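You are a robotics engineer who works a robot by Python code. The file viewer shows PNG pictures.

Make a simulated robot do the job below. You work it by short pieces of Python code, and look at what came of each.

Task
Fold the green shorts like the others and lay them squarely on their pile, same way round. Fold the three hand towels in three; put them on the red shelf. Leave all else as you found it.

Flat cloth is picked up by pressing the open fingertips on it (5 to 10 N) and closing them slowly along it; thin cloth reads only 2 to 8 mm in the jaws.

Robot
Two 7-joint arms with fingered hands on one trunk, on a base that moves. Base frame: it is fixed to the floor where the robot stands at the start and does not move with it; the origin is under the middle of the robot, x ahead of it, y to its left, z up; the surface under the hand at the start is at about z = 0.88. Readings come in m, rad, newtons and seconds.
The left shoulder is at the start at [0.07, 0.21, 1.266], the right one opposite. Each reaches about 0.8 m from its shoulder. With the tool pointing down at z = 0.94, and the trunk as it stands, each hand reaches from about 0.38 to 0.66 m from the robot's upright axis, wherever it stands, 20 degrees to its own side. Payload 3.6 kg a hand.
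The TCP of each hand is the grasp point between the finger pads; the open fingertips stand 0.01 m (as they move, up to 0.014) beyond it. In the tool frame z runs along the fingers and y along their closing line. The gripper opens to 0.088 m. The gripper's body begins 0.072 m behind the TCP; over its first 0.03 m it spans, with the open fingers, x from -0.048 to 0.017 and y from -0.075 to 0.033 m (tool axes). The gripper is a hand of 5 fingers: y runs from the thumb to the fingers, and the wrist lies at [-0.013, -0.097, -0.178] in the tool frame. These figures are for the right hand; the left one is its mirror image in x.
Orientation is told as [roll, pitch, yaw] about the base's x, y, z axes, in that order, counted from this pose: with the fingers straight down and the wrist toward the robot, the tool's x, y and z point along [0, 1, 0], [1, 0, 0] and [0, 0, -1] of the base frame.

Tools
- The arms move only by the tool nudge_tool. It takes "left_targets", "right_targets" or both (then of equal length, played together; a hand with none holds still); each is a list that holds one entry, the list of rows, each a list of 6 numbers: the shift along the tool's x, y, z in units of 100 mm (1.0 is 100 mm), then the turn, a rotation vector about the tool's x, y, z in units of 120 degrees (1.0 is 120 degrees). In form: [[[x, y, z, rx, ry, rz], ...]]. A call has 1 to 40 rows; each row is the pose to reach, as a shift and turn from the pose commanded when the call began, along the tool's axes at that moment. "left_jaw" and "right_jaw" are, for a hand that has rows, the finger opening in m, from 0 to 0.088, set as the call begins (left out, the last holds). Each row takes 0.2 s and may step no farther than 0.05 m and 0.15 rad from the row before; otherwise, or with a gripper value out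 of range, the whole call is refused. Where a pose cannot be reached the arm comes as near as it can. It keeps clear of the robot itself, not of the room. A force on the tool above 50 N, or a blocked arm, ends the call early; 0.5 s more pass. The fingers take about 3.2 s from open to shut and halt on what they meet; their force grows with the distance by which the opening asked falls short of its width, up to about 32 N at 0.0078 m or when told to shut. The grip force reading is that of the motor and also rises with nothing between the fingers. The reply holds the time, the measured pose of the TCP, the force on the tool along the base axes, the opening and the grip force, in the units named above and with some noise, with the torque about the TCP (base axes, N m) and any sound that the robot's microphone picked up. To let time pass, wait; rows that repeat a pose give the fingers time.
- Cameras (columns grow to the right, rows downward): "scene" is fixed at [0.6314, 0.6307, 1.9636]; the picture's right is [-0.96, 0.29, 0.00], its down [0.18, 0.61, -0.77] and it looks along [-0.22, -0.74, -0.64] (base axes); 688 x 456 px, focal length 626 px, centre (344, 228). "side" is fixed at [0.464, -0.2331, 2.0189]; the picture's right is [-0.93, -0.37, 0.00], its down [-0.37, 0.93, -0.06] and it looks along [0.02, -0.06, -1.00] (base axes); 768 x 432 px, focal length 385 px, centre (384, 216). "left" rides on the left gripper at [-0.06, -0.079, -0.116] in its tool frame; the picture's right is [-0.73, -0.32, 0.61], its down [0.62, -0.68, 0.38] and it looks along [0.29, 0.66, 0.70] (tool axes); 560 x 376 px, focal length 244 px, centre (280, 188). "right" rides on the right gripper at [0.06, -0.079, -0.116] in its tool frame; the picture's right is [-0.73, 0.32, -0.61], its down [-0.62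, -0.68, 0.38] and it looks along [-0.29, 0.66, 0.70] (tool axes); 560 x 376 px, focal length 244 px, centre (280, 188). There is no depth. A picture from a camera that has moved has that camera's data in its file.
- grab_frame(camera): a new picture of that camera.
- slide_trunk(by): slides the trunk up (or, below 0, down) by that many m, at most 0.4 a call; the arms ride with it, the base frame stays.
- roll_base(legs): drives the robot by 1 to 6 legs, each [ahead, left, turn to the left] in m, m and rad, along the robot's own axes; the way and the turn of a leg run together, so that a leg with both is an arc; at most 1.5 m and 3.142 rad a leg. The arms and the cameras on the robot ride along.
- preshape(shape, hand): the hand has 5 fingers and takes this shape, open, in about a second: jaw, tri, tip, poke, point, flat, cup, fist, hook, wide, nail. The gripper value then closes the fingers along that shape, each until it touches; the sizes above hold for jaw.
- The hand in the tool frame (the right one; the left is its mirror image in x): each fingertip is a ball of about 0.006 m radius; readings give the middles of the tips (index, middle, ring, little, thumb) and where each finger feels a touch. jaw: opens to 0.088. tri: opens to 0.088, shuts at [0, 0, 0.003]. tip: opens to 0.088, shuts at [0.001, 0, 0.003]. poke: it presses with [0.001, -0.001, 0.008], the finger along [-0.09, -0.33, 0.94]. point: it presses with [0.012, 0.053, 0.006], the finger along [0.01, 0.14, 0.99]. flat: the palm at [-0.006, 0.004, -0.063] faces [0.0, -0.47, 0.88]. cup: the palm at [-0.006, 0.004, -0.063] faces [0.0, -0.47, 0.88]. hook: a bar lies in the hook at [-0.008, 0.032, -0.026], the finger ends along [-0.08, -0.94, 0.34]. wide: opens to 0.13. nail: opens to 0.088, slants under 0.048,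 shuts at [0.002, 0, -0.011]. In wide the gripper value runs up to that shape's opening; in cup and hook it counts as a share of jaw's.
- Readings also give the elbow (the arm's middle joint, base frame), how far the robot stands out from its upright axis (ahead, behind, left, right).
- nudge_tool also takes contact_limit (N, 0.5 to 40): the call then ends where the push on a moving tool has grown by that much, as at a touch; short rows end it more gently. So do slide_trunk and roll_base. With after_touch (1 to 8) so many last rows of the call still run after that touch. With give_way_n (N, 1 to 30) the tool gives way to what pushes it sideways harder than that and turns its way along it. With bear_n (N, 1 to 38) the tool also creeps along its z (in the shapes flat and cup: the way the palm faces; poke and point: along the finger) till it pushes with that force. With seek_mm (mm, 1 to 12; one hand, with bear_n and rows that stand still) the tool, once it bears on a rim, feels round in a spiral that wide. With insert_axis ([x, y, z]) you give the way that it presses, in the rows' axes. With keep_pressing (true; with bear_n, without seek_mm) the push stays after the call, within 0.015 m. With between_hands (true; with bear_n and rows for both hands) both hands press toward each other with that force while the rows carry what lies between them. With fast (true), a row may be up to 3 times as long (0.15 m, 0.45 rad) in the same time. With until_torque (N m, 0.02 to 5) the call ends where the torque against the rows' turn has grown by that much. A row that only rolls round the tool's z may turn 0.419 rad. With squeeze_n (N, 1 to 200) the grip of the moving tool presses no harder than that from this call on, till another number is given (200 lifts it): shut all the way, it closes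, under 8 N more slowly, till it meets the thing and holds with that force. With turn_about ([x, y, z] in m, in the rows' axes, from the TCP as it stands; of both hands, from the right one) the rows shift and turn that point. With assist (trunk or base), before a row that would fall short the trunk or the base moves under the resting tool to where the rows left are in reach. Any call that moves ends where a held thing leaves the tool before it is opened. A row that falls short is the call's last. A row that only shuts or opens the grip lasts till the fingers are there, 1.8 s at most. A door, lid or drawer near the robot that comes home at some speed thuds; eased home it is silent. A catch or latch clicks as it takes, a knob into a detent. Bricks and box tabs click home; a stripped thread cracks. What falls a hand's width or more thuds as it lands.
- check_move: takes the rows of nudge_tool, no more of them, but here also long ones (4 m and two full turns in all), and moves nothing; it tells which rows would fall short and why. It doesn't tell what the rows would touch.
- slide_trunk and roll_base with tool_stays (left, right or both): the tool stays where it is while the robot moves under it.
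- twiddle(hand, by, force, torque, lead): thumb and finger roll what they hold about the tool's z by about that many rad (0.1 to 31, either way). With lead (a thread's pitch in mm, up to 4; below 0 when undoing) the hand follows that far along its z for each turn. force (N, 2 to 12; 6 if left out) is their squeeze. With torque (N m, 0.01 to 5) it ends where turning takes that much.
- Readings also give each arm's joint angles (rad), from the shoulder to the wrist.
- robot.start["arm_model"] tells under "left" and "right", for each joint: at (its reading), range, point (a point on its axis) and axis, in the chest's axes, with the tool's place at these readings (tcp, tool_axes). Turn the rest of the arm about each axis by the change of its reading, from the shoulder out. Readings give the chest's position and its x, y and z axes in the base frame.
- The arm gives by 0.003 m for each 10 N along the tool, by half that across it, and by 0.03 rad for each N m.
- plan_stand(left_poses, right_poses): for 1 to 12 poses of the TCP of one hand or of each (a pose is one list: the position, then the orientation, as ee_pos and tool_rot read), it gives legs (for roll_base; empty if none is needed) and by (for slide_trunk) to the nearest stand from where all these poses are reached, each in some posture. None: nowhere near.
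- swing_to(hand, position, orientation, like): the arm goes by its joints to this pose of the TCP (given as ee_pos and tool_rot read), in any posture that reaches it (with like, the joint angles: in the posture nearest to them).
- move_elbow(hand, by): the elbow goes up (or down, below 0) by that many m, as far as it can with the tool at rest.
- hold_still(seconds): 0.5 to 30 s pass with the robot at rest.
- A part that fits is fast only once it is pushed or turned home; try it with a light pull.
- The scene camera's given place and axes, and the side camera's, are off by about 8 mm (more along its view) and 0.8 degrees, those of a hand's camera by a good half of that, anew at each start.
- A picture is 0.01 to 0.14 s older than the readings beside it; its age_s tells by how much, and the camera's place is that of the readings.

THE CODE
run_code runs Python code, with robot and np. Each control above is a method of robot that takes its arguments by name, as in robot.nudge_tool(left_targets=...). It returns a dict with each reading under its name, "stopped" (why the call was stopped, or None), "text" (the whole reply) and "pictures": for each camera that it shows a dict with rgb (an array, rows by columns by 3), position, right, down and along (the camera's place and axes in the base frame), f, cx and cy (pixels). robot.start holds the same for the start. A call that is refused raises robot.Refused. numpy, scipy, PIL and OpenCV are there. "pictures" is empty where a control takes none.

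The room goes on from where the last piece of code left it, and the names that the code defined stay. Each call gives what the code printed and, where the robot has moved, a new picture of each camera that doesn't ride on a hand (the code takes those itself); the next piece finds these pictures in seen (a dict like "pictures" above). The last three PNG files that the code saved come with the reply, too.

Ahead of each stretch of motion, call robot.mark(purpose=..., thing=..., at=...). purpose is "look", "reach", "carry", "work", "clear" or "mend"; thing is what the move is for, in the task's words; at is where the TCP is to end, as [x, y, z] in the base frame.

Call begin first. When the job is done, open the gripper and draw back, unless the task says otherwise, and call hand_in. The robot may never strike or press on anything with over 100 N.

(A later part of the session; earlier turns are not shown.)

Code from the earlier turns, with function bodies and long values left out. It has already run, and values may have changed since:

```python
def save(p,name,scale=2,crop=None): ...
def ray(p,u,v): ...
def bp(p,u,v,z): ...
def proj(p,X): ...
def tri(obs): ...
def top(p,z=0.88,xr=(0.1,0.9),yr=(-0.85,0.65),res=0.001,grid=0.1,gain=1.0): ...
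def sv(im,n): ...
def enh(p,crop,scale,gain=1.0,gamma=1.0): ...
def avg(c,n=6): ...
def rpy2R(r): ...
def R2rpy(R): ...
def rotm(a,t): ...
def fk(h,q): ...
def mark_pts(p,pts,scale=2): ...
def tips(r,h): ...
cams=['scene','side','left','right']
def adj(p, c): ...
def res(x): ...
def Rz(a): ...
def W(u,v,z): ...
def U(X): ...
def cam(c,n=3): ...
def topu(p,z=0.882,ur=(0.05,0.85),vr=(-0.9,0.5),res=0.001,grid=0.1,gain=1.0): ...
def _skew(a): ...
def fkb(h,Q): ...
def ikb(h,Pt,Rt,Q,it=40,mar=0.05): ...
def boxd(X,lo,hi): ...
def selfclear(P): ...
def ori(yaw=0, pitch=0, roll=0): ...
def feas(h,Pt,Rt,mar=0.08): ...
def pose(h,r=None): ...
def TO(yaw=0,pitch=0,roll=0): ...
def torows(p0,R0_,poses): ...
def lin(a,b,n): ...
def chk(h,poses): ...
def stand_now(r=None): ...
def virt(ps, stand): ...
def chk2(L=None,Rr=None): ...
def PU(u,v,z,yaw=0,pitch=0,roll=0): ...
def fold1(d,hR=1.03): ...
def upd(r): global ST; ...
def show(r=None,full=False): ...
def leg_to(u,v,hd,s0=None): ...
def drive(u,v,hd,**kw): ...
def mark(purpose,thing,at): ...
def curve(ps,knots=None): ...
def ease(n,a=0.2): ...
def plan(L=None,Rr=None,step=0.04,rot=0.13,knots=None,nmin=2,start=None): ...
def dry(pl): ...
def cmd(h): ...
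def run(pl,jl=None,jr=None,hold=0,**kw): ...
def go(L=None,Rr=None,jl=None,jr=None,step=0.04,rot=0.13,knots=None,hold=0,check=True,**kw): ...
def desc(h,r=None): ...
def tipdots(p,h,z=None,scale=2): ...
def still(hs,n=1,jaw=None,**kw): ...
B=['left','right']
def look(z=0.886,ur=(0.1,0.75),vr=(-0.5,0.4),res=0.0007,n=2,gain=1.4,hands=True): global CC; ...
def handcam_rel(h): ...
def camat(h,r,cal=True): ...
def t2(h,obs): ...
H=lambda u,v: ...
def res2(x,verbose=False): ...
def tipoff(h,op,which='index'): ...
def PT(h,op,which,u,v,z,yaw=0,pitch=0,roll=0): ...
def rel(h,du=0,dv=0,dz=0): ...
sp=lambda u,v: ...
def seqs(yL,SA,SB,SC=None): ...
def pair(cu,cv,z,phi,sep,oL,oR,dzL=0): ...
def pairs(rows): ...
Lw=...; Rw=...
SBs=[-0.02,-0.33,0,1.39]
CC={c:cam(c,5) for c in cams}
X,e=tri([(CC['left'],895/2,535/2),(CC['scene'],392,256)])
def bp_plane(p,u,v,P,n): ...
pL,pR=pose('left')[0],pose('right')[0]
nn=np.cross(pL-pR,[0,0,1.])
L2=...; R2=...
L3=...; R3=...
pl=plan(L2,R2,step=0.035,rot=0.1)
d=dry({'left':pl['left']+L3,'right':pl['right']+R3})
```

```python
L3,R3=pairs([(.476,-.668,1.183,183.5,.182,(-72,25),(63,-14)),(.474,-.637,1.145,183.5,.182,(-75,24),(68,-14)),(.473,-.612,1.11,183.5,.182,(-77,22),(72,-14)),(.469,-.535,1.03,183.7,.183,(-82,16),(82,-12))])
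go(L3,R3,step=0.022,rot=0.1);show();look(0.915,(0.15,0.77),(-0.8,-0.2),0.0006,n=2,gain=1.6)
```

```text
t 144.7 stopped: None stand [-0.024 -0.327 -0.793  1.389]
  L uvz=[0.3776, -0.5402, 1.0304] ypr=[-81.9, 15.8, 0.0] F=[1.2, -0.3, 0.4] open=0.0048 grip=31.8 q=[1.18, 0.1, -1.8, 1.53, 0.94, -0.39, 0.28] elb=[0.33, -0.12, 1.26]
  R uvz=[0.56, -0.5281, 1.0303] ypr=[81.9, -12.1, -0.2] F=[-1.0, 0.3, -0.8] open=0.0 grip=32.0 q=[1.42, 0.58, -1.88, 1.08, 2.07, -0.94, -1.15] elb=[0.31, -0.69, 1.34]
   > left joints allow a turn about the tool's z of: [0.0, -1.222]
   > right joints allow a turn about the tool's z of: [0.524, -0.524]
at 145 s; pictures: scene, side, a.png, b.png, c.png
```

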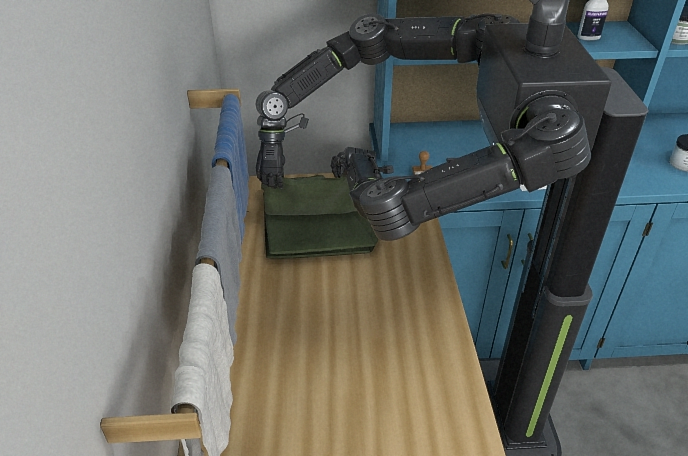

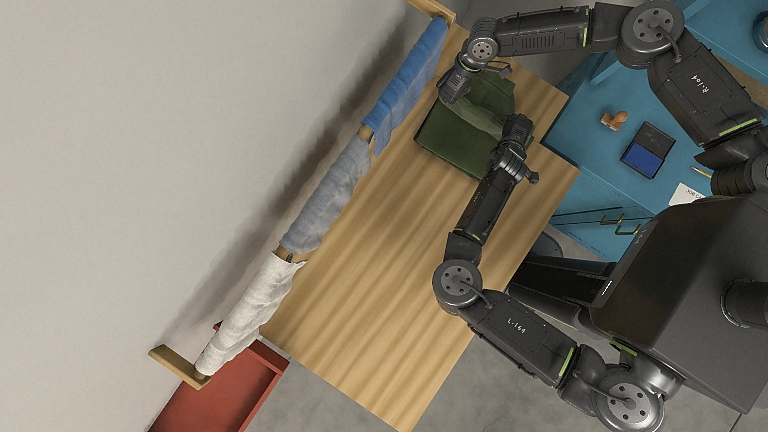

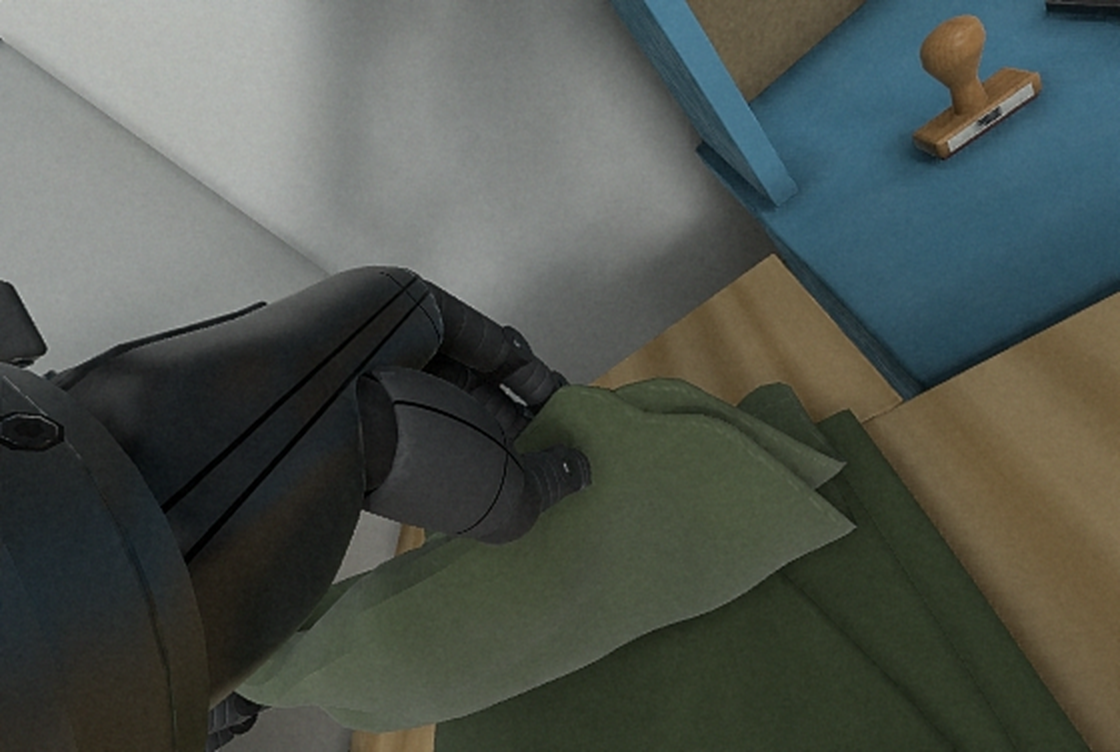

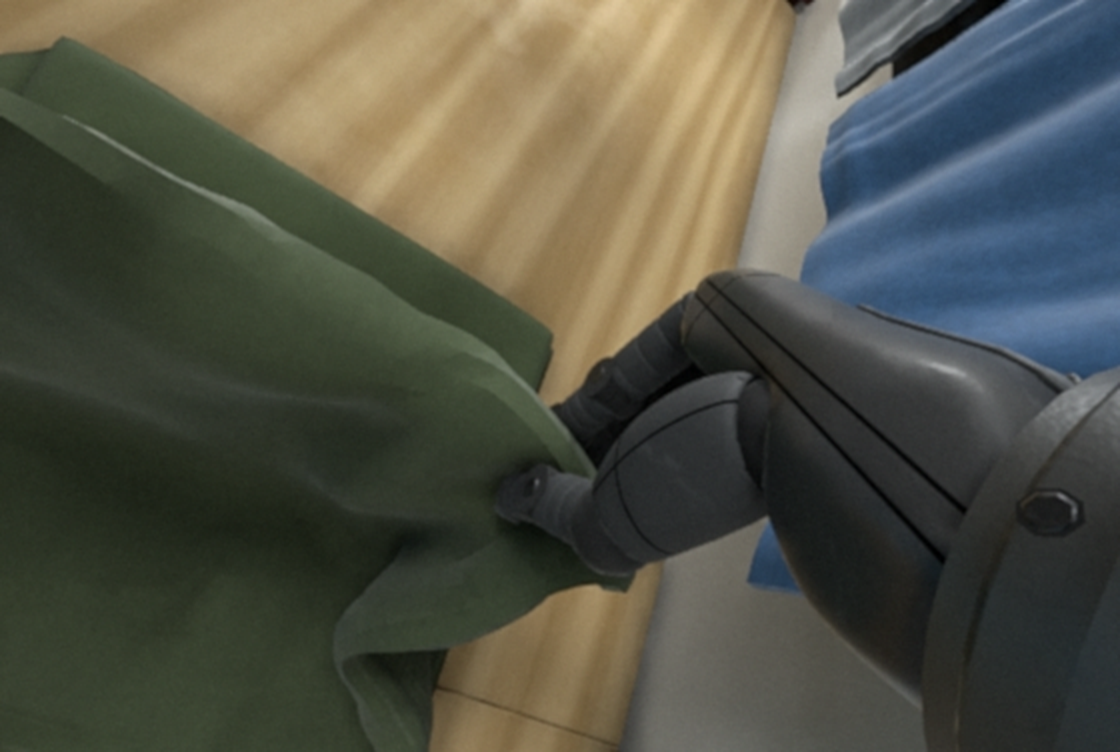

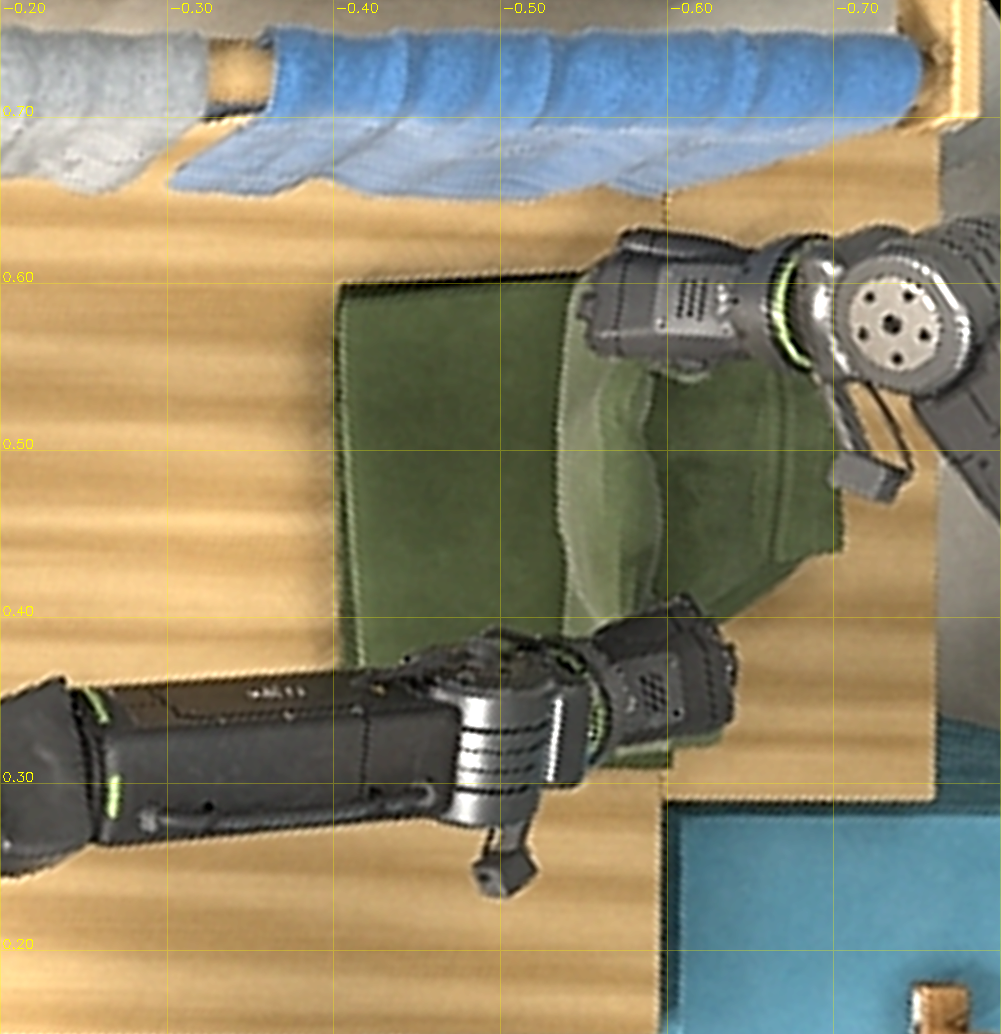

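```python
L3,R3=pairs([(.465,-.475,.975,183.7,.184,(-85,10),(88,-10)),(.462,-.441,.94,183.7,.185,(-86,5),(90,-8))])
go(L3,R3,step=0.02,rot=0.1);show();look(0.92,(0.15,0.77),(-0.8,-0.2),0.0006,n=3,gain=1.6)
```

```text
t 147.0 stopped: None stand [-0.024 -0.327 -0.793  1.39 ]
  L uvz=[0.3704, -0.4469, 0.9397] ypr=[-86.1, 5.0, 0.1] F=[0.5, -0.5, 0.1] open=0.0048 grip=32.3 q=[1.22, 0.18, -2.07, 1.49, 1.16, -0.28, 0.06] elb=[0.33, -0.09, 1.27]
  R uvz=[0.554, -0.4347, 0.9399] ypr=[89.8, -8.2, 0.0] F=[-0.2, -0.5, -0.3] open=0.0 grip=32.6 q=[1.18, 0.27, -1.8, 0.71, 2.13, -0.91, -1.41] elb=[0.32, -0.6, 1.27]
   > left joints allow a turn about the tool's z of: [0.0, -1.396]
   > right joints allow a turn about the tool's z of: [0.524, -0.175]
at 147 s; pictures: scene, side, a.png, b.png, c.png
```

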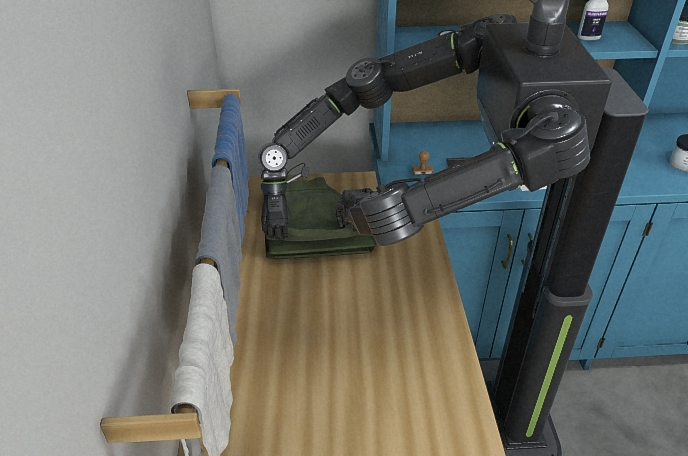

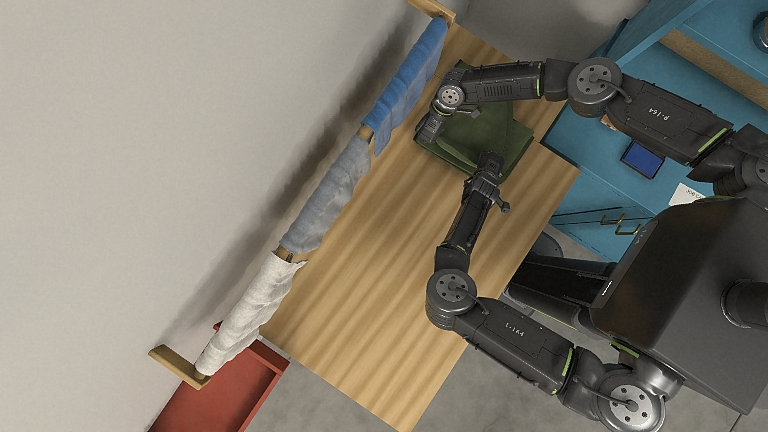

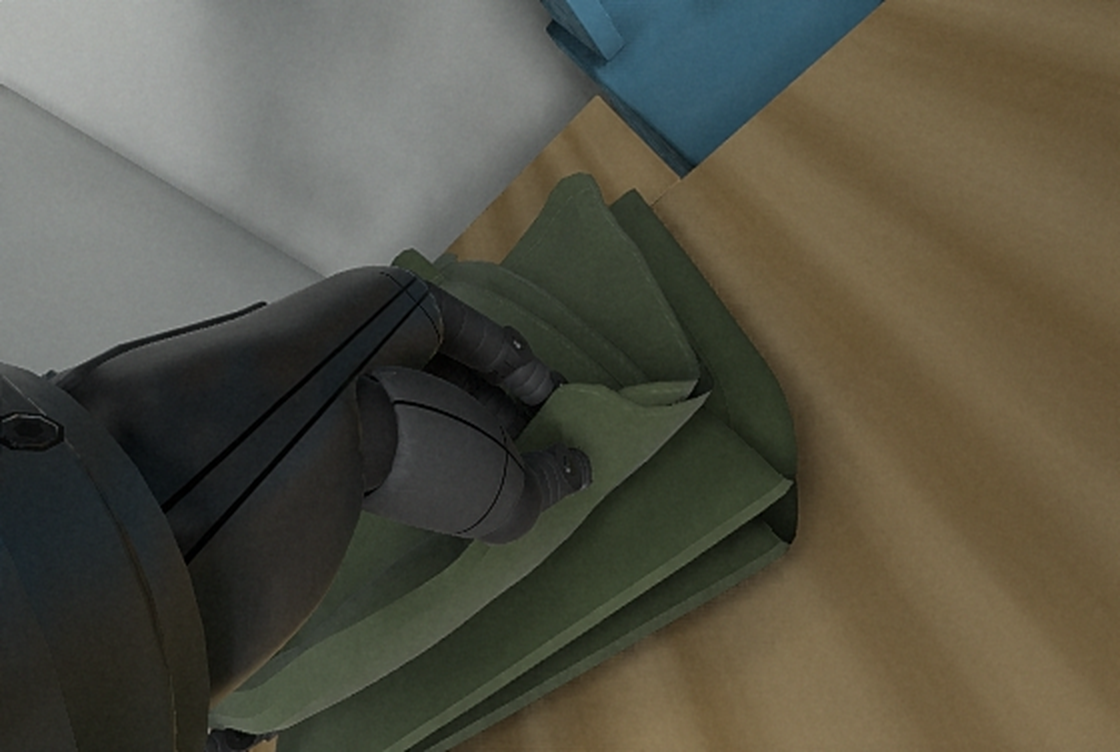

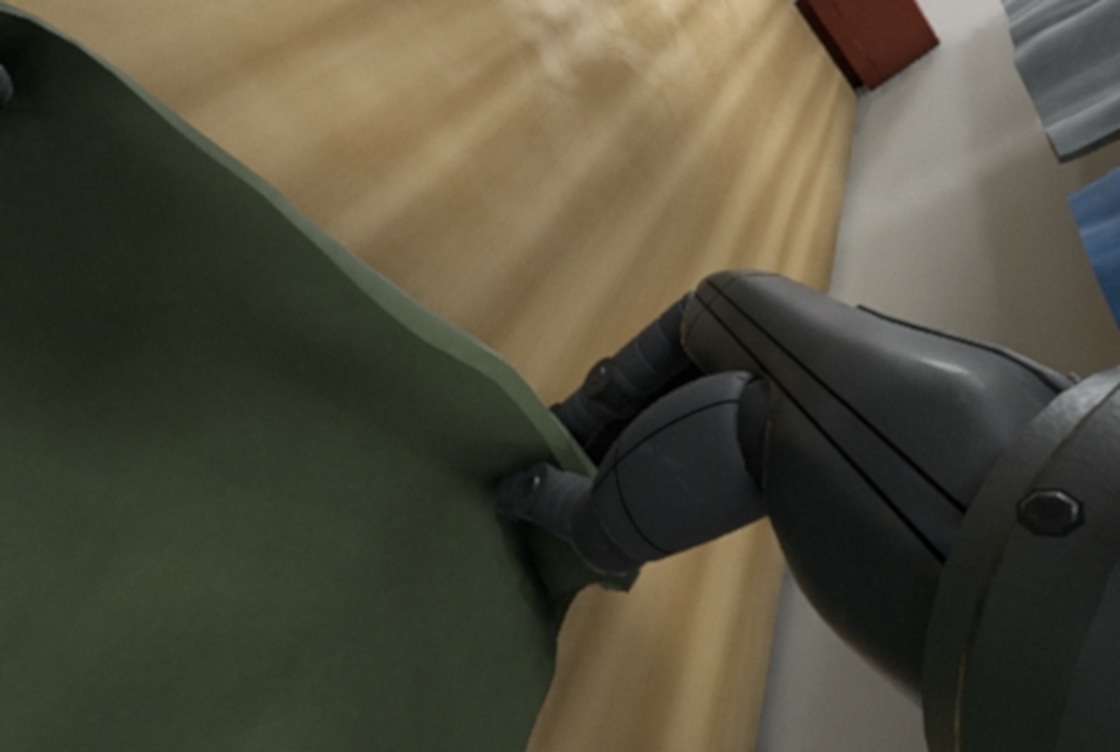

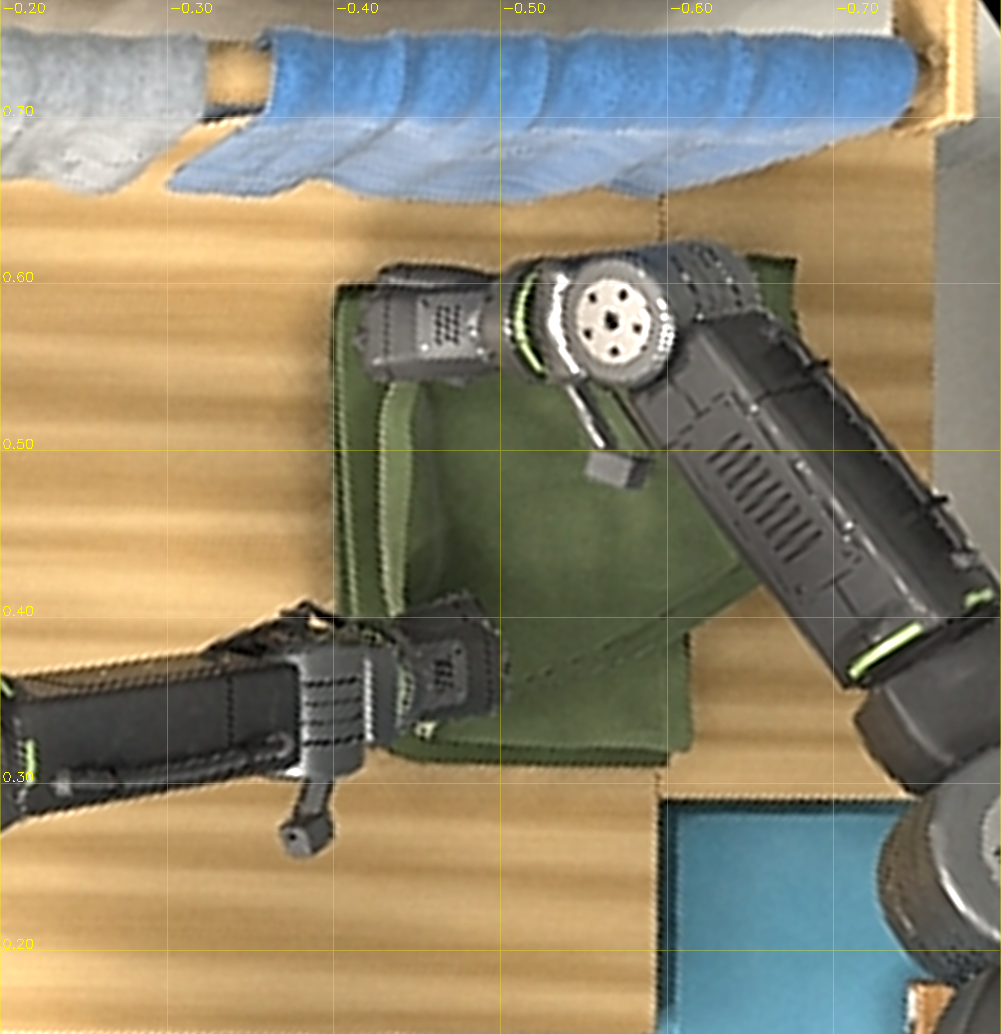

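```python
L3,R3=pairs([(.461,-.433,.934,183.7,.185,(-86,24),(88,-20))])
pl=plan(L3,R3,step=0.02,rot=0.1);d=dry(pl);print(d)
if 'every' not in d:
    L3,R3=pairs([(.461,-.434,.936,183.7,.185,(-86,24),(85,-12))]);pl=plan(L3,R3,step=0.02,rot=0.1);d=dry(pl);print(d)
assert 'every' in d
run(pl)
mark('clear','green shorts',(.37,-.33,1.02))
still(B,1,jaw=0.05);show();look(0.92,(0.15,0.77),(-0.8,-0.2),0.0006,n=3,gain=1.6)
```

```text
4 rows: every row is in reach
t 151.0 stopped: None stand [-0.024 -0.327 -0.793  1.39 ]
  L uvz=[0.3689, -0.439, 0.9335] ypr=[-85.9, 24.0, -0.1] F=[0.6, 0.6, 0.8] open=0.051 grip=0.2 q=[1.2, 0.24, -2.23, 1.45, 1.19, 0.24, -0.0] elb=[0.32, -0.07, 1.26]
  R uvz=[0.553, -0.4275, 0.9338] ypr=[88.4, -19.8, 0.1] F=[-0.8, 1.4, -0.5] open=0.0506 grip=0.0 q=[1.23, 0.17, -1.93, 0.69, 1.99, -0.91, -1.17] elb=[0.33, -0.57, 1.28]
   > left_mean force: [0.9, 0.02, 1.09]
   > right_mean force: [-0.72, 1.01, -0.64]
   > left joints allow a turn about the tool's z of: [2.618, 0.0]
   > right joints allow a turn about the tool's z of: [0.349, -0.175]
at 151 s; pictures: scene, side, a.png, b.png, c.png
```

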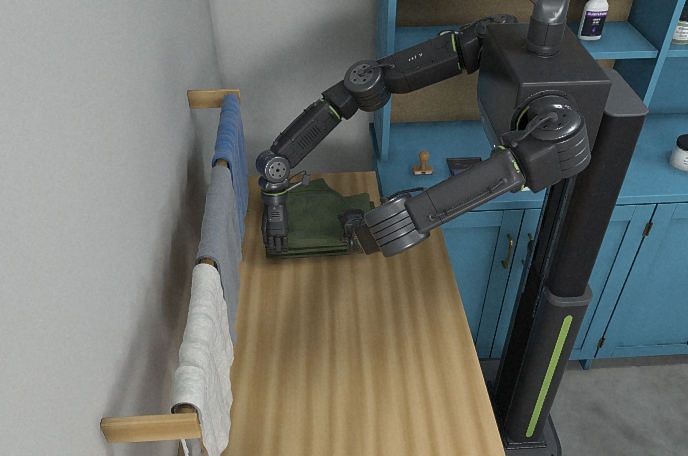

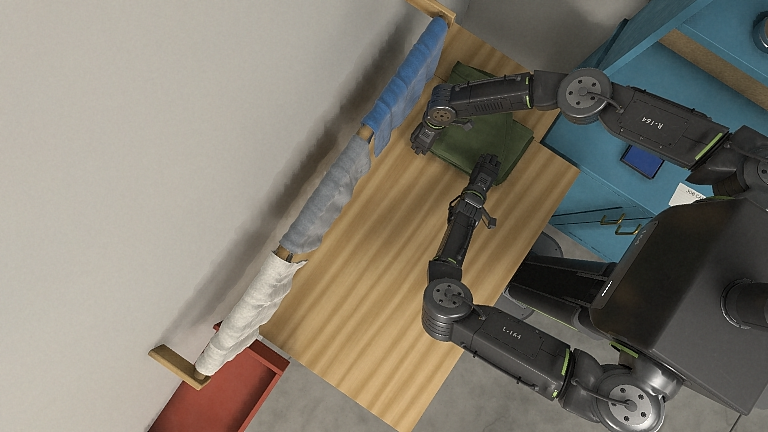

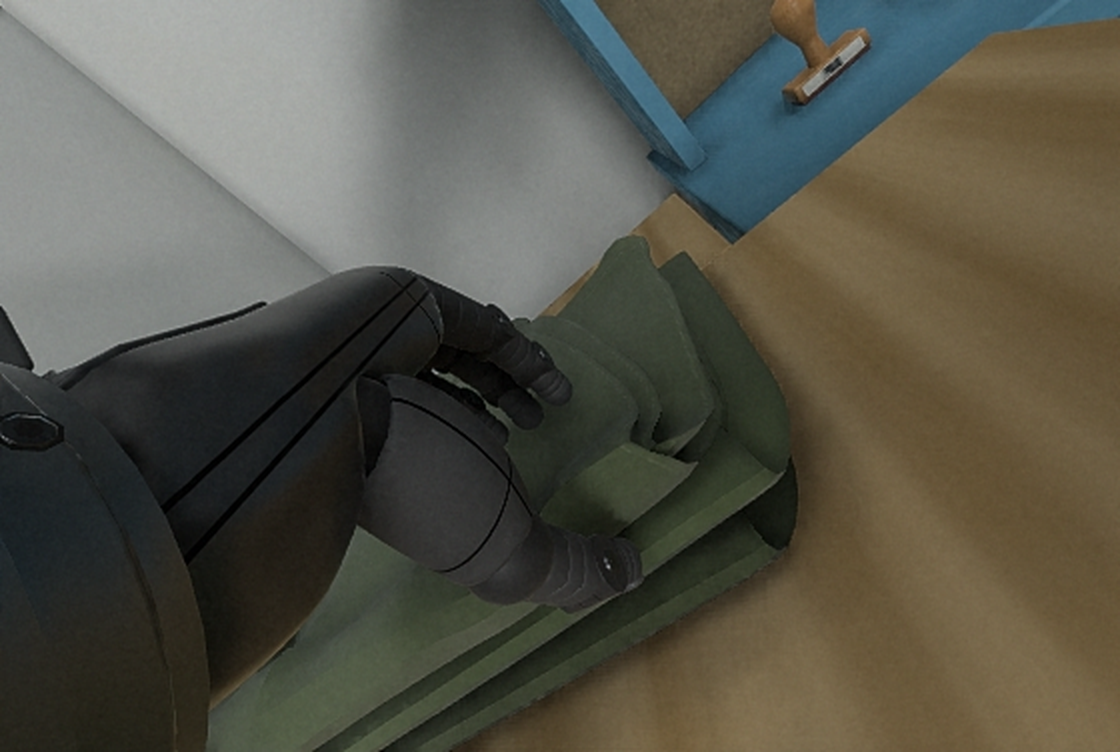

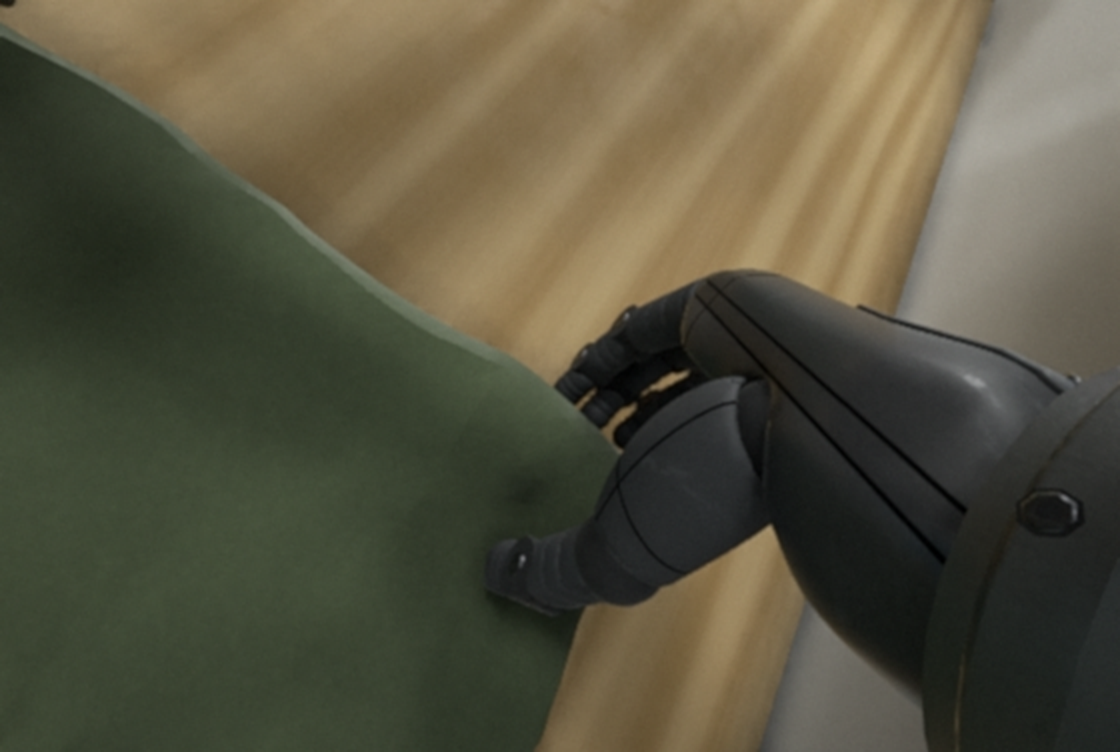

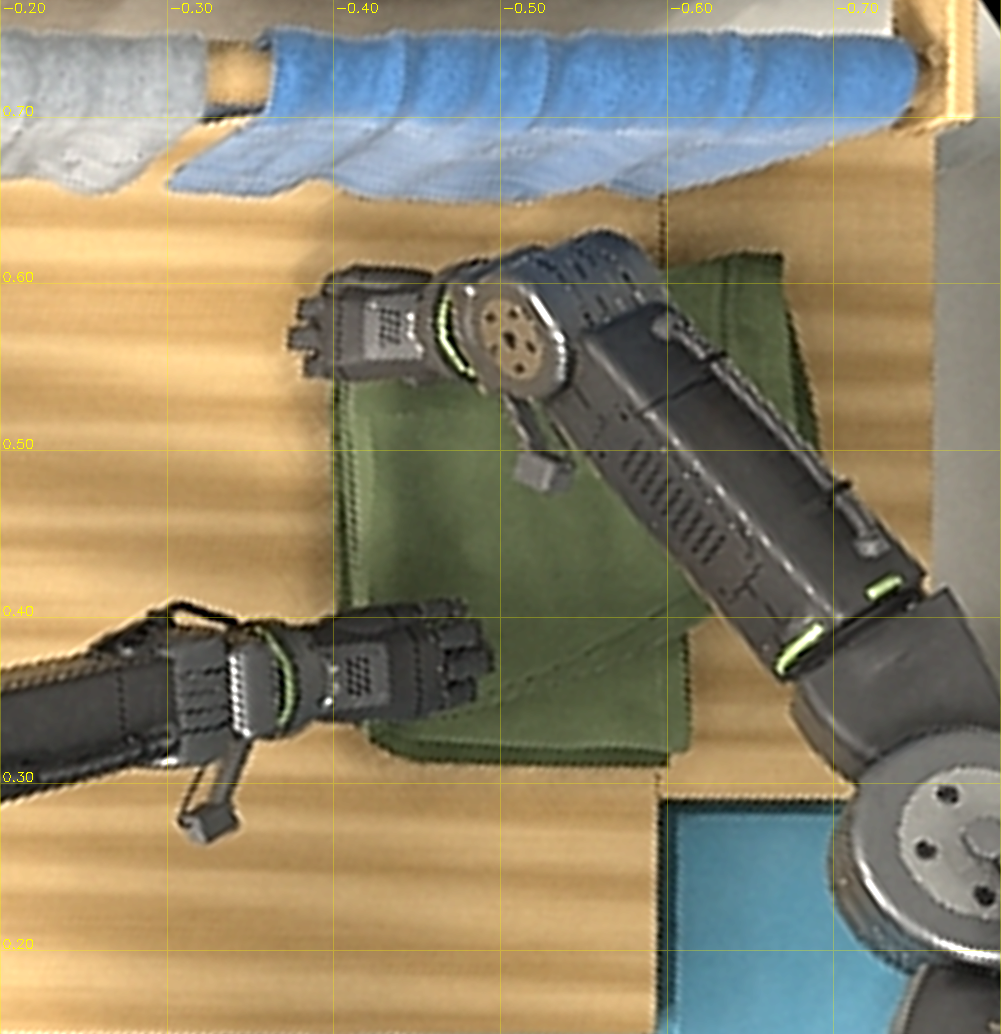

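```python
Lw=[PU(.369,-.405,.936,-86,18),PU(.37,-.37,.95,-82,12),PU(.38,-.22,1.06,-70,15)]
Rw=[PU(.553,-.41,.945,88,-17),PU(.545,-.405,.985,86,-8),PU(.46,-.44,1.10,75,15)]
go(Lw,Rw,jl=0.06,jr=0.06,step=0.035,knots=[0,.22,.42,1]);show();look(0.925,(0.25,0.67),(-0.75,-0.3),0.0005,n=5,gain=1.8)
sv(enh(CC['scene'],(250,160,395,270),9,2.2),'b.png')
```

```text
t 155.0 stopped: None stand [-0.024 -0.327 -0.793  1.389]
  L uvz=[0.3796, -0.2192, 1.0596] ypr=[-69.9, 15.5, 0.1] F=[0.6, -0.4, 0.1] open=0.0611 grip=0.0 q=[1.4, 1.09, -2.04, 2.11, 1.44, -0.19, -0.32] elb=[0.21, 0.14, 1.35]
  R uvz=[0.4605, -0.4399, 1.1007] ypr=[74.7, 14.8, 0.1] F=[0.4, -0.7, 0.0] open=0.0594 grip=0.0 q=[1.4, 0.94, -1.8, 1.81, 2.1, -0.49, -0.92] elb=[0.24, -0.77, 1.35]
   > left joints allow a turn about the tool's z of: [0.0, 0.0]
   > right joints allow a turn about the tool's z of: [0.175, -2.443]
at 155 s; pictures: scene, side, a.png, c.png, b.png
```

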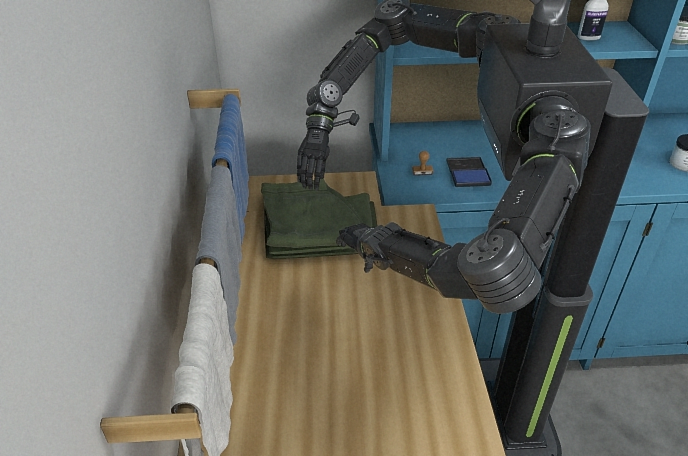

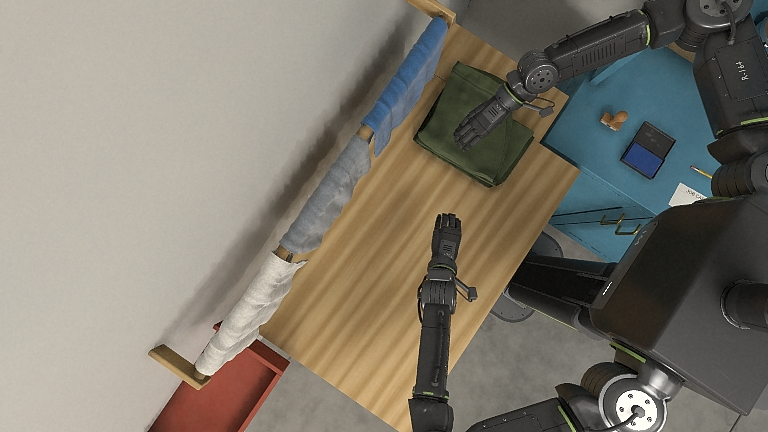

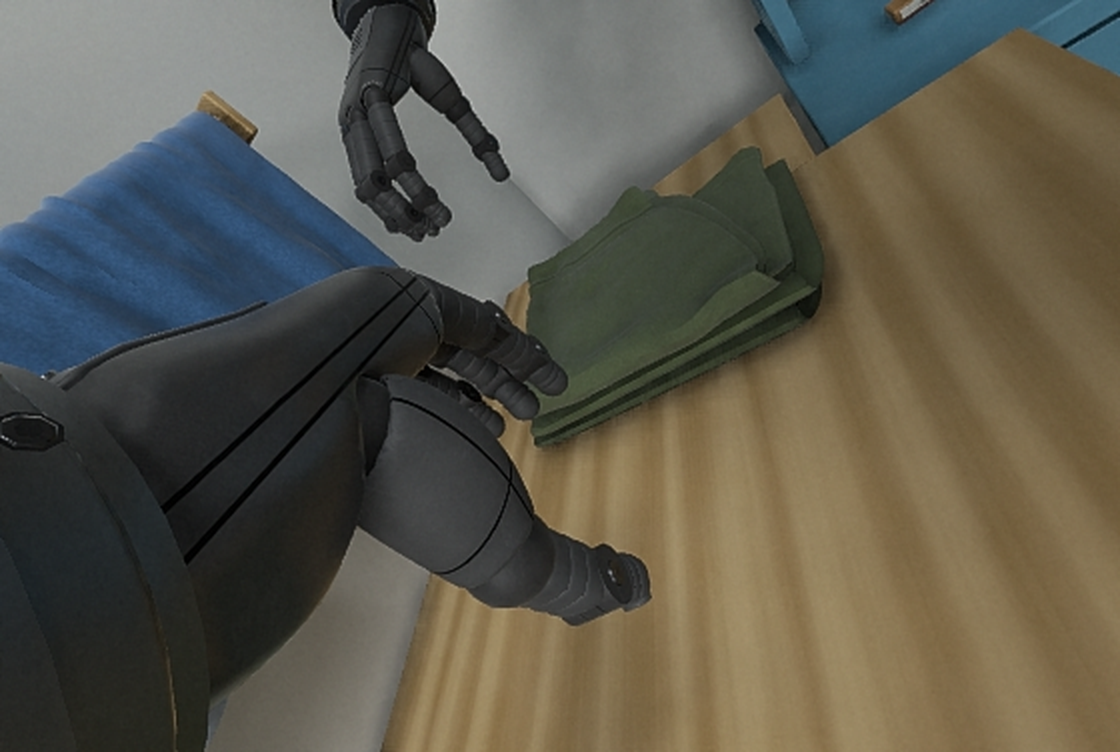

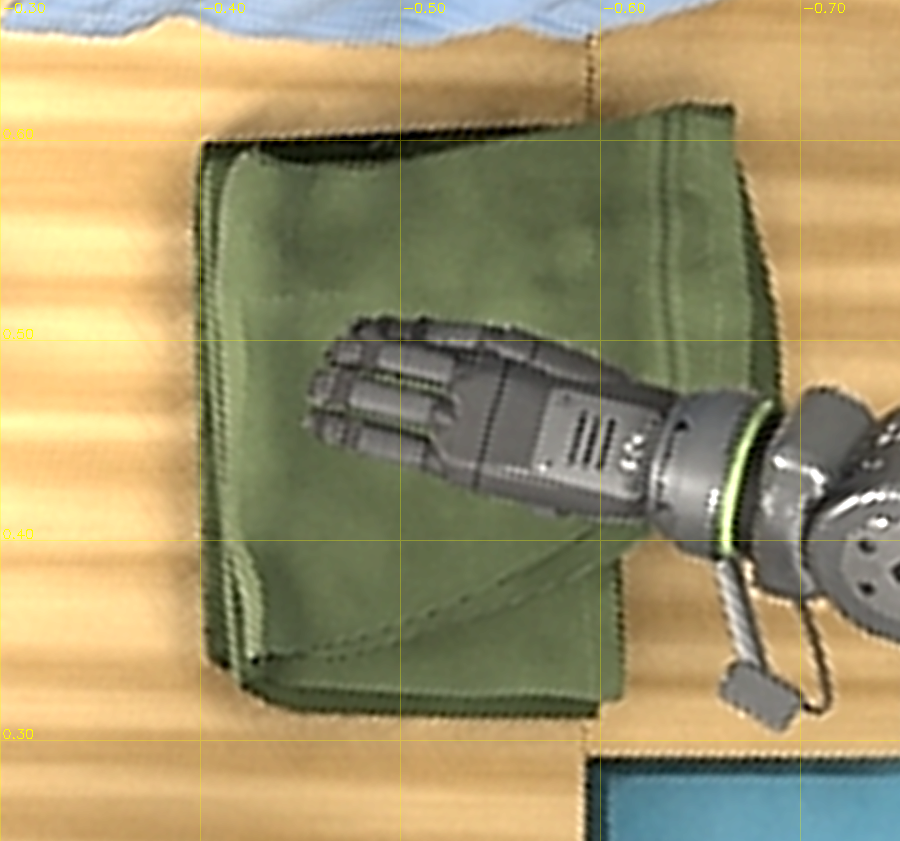

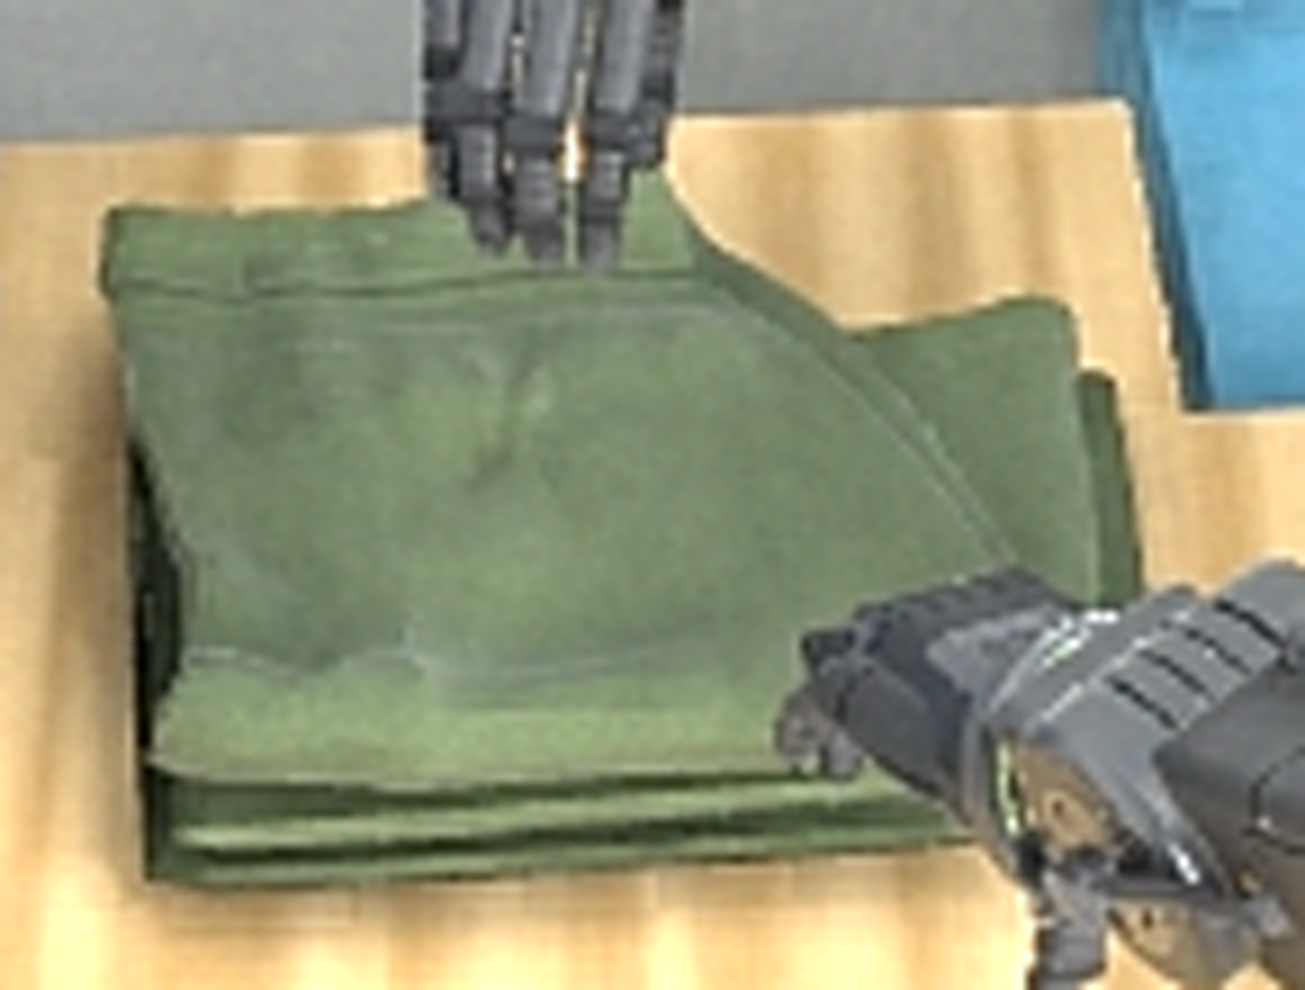

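```python
show()
```

```text
t 155.0 stopped: None stand [-0.024 -0.327 -0.793  1.389]
  L uvz=[0.3796, -0.2192, 1.0596] ypr=[-69.9, 15.5, 0.1] F=[0.6, -0.4, 0.1] open=0.0611 grip=0.0 q=[1.4, 1.09, -2.04, 2.11, 1.44, -0.19, -0.32] elb=[0.21, 0.14, 1.35]
  R uvz=[0.4605, -0.4399, 1.1007] ypr=[74.7, 14.8, 0.1] F=[0.4, -0.7, 0.0] open=0.0594 grip=0.0 q=[1.4, 0.94, -1.8, 1.81, 2.1, -0.49, -0.92] elb=[0.24, -0.77, 1.35]
   > left joints allow a turn about the tool's z of: [0.0, 0.0]
   > right joints allow a turn about the tool's z of: [0.175, -2.443]
at 155 s; pictures: none, as the robot has not moved
```

```python
CC={c:cam(c,4) for c in cams}
sv(enh(CC['scene'],(0,0,688,456),2,1.2),'a.png')
sv(enh(CC['side'],(0,0,768,432),2,1.2),'b.png')
sv(np.vstack([enh(CC['left'],(0,0,560,376),2,1.2),enh(CC['right'],(0,0,560,376),2,1.2)]),'c.png')
```

```text
at 155 s; pictures: a.png, b.png, c.png
```

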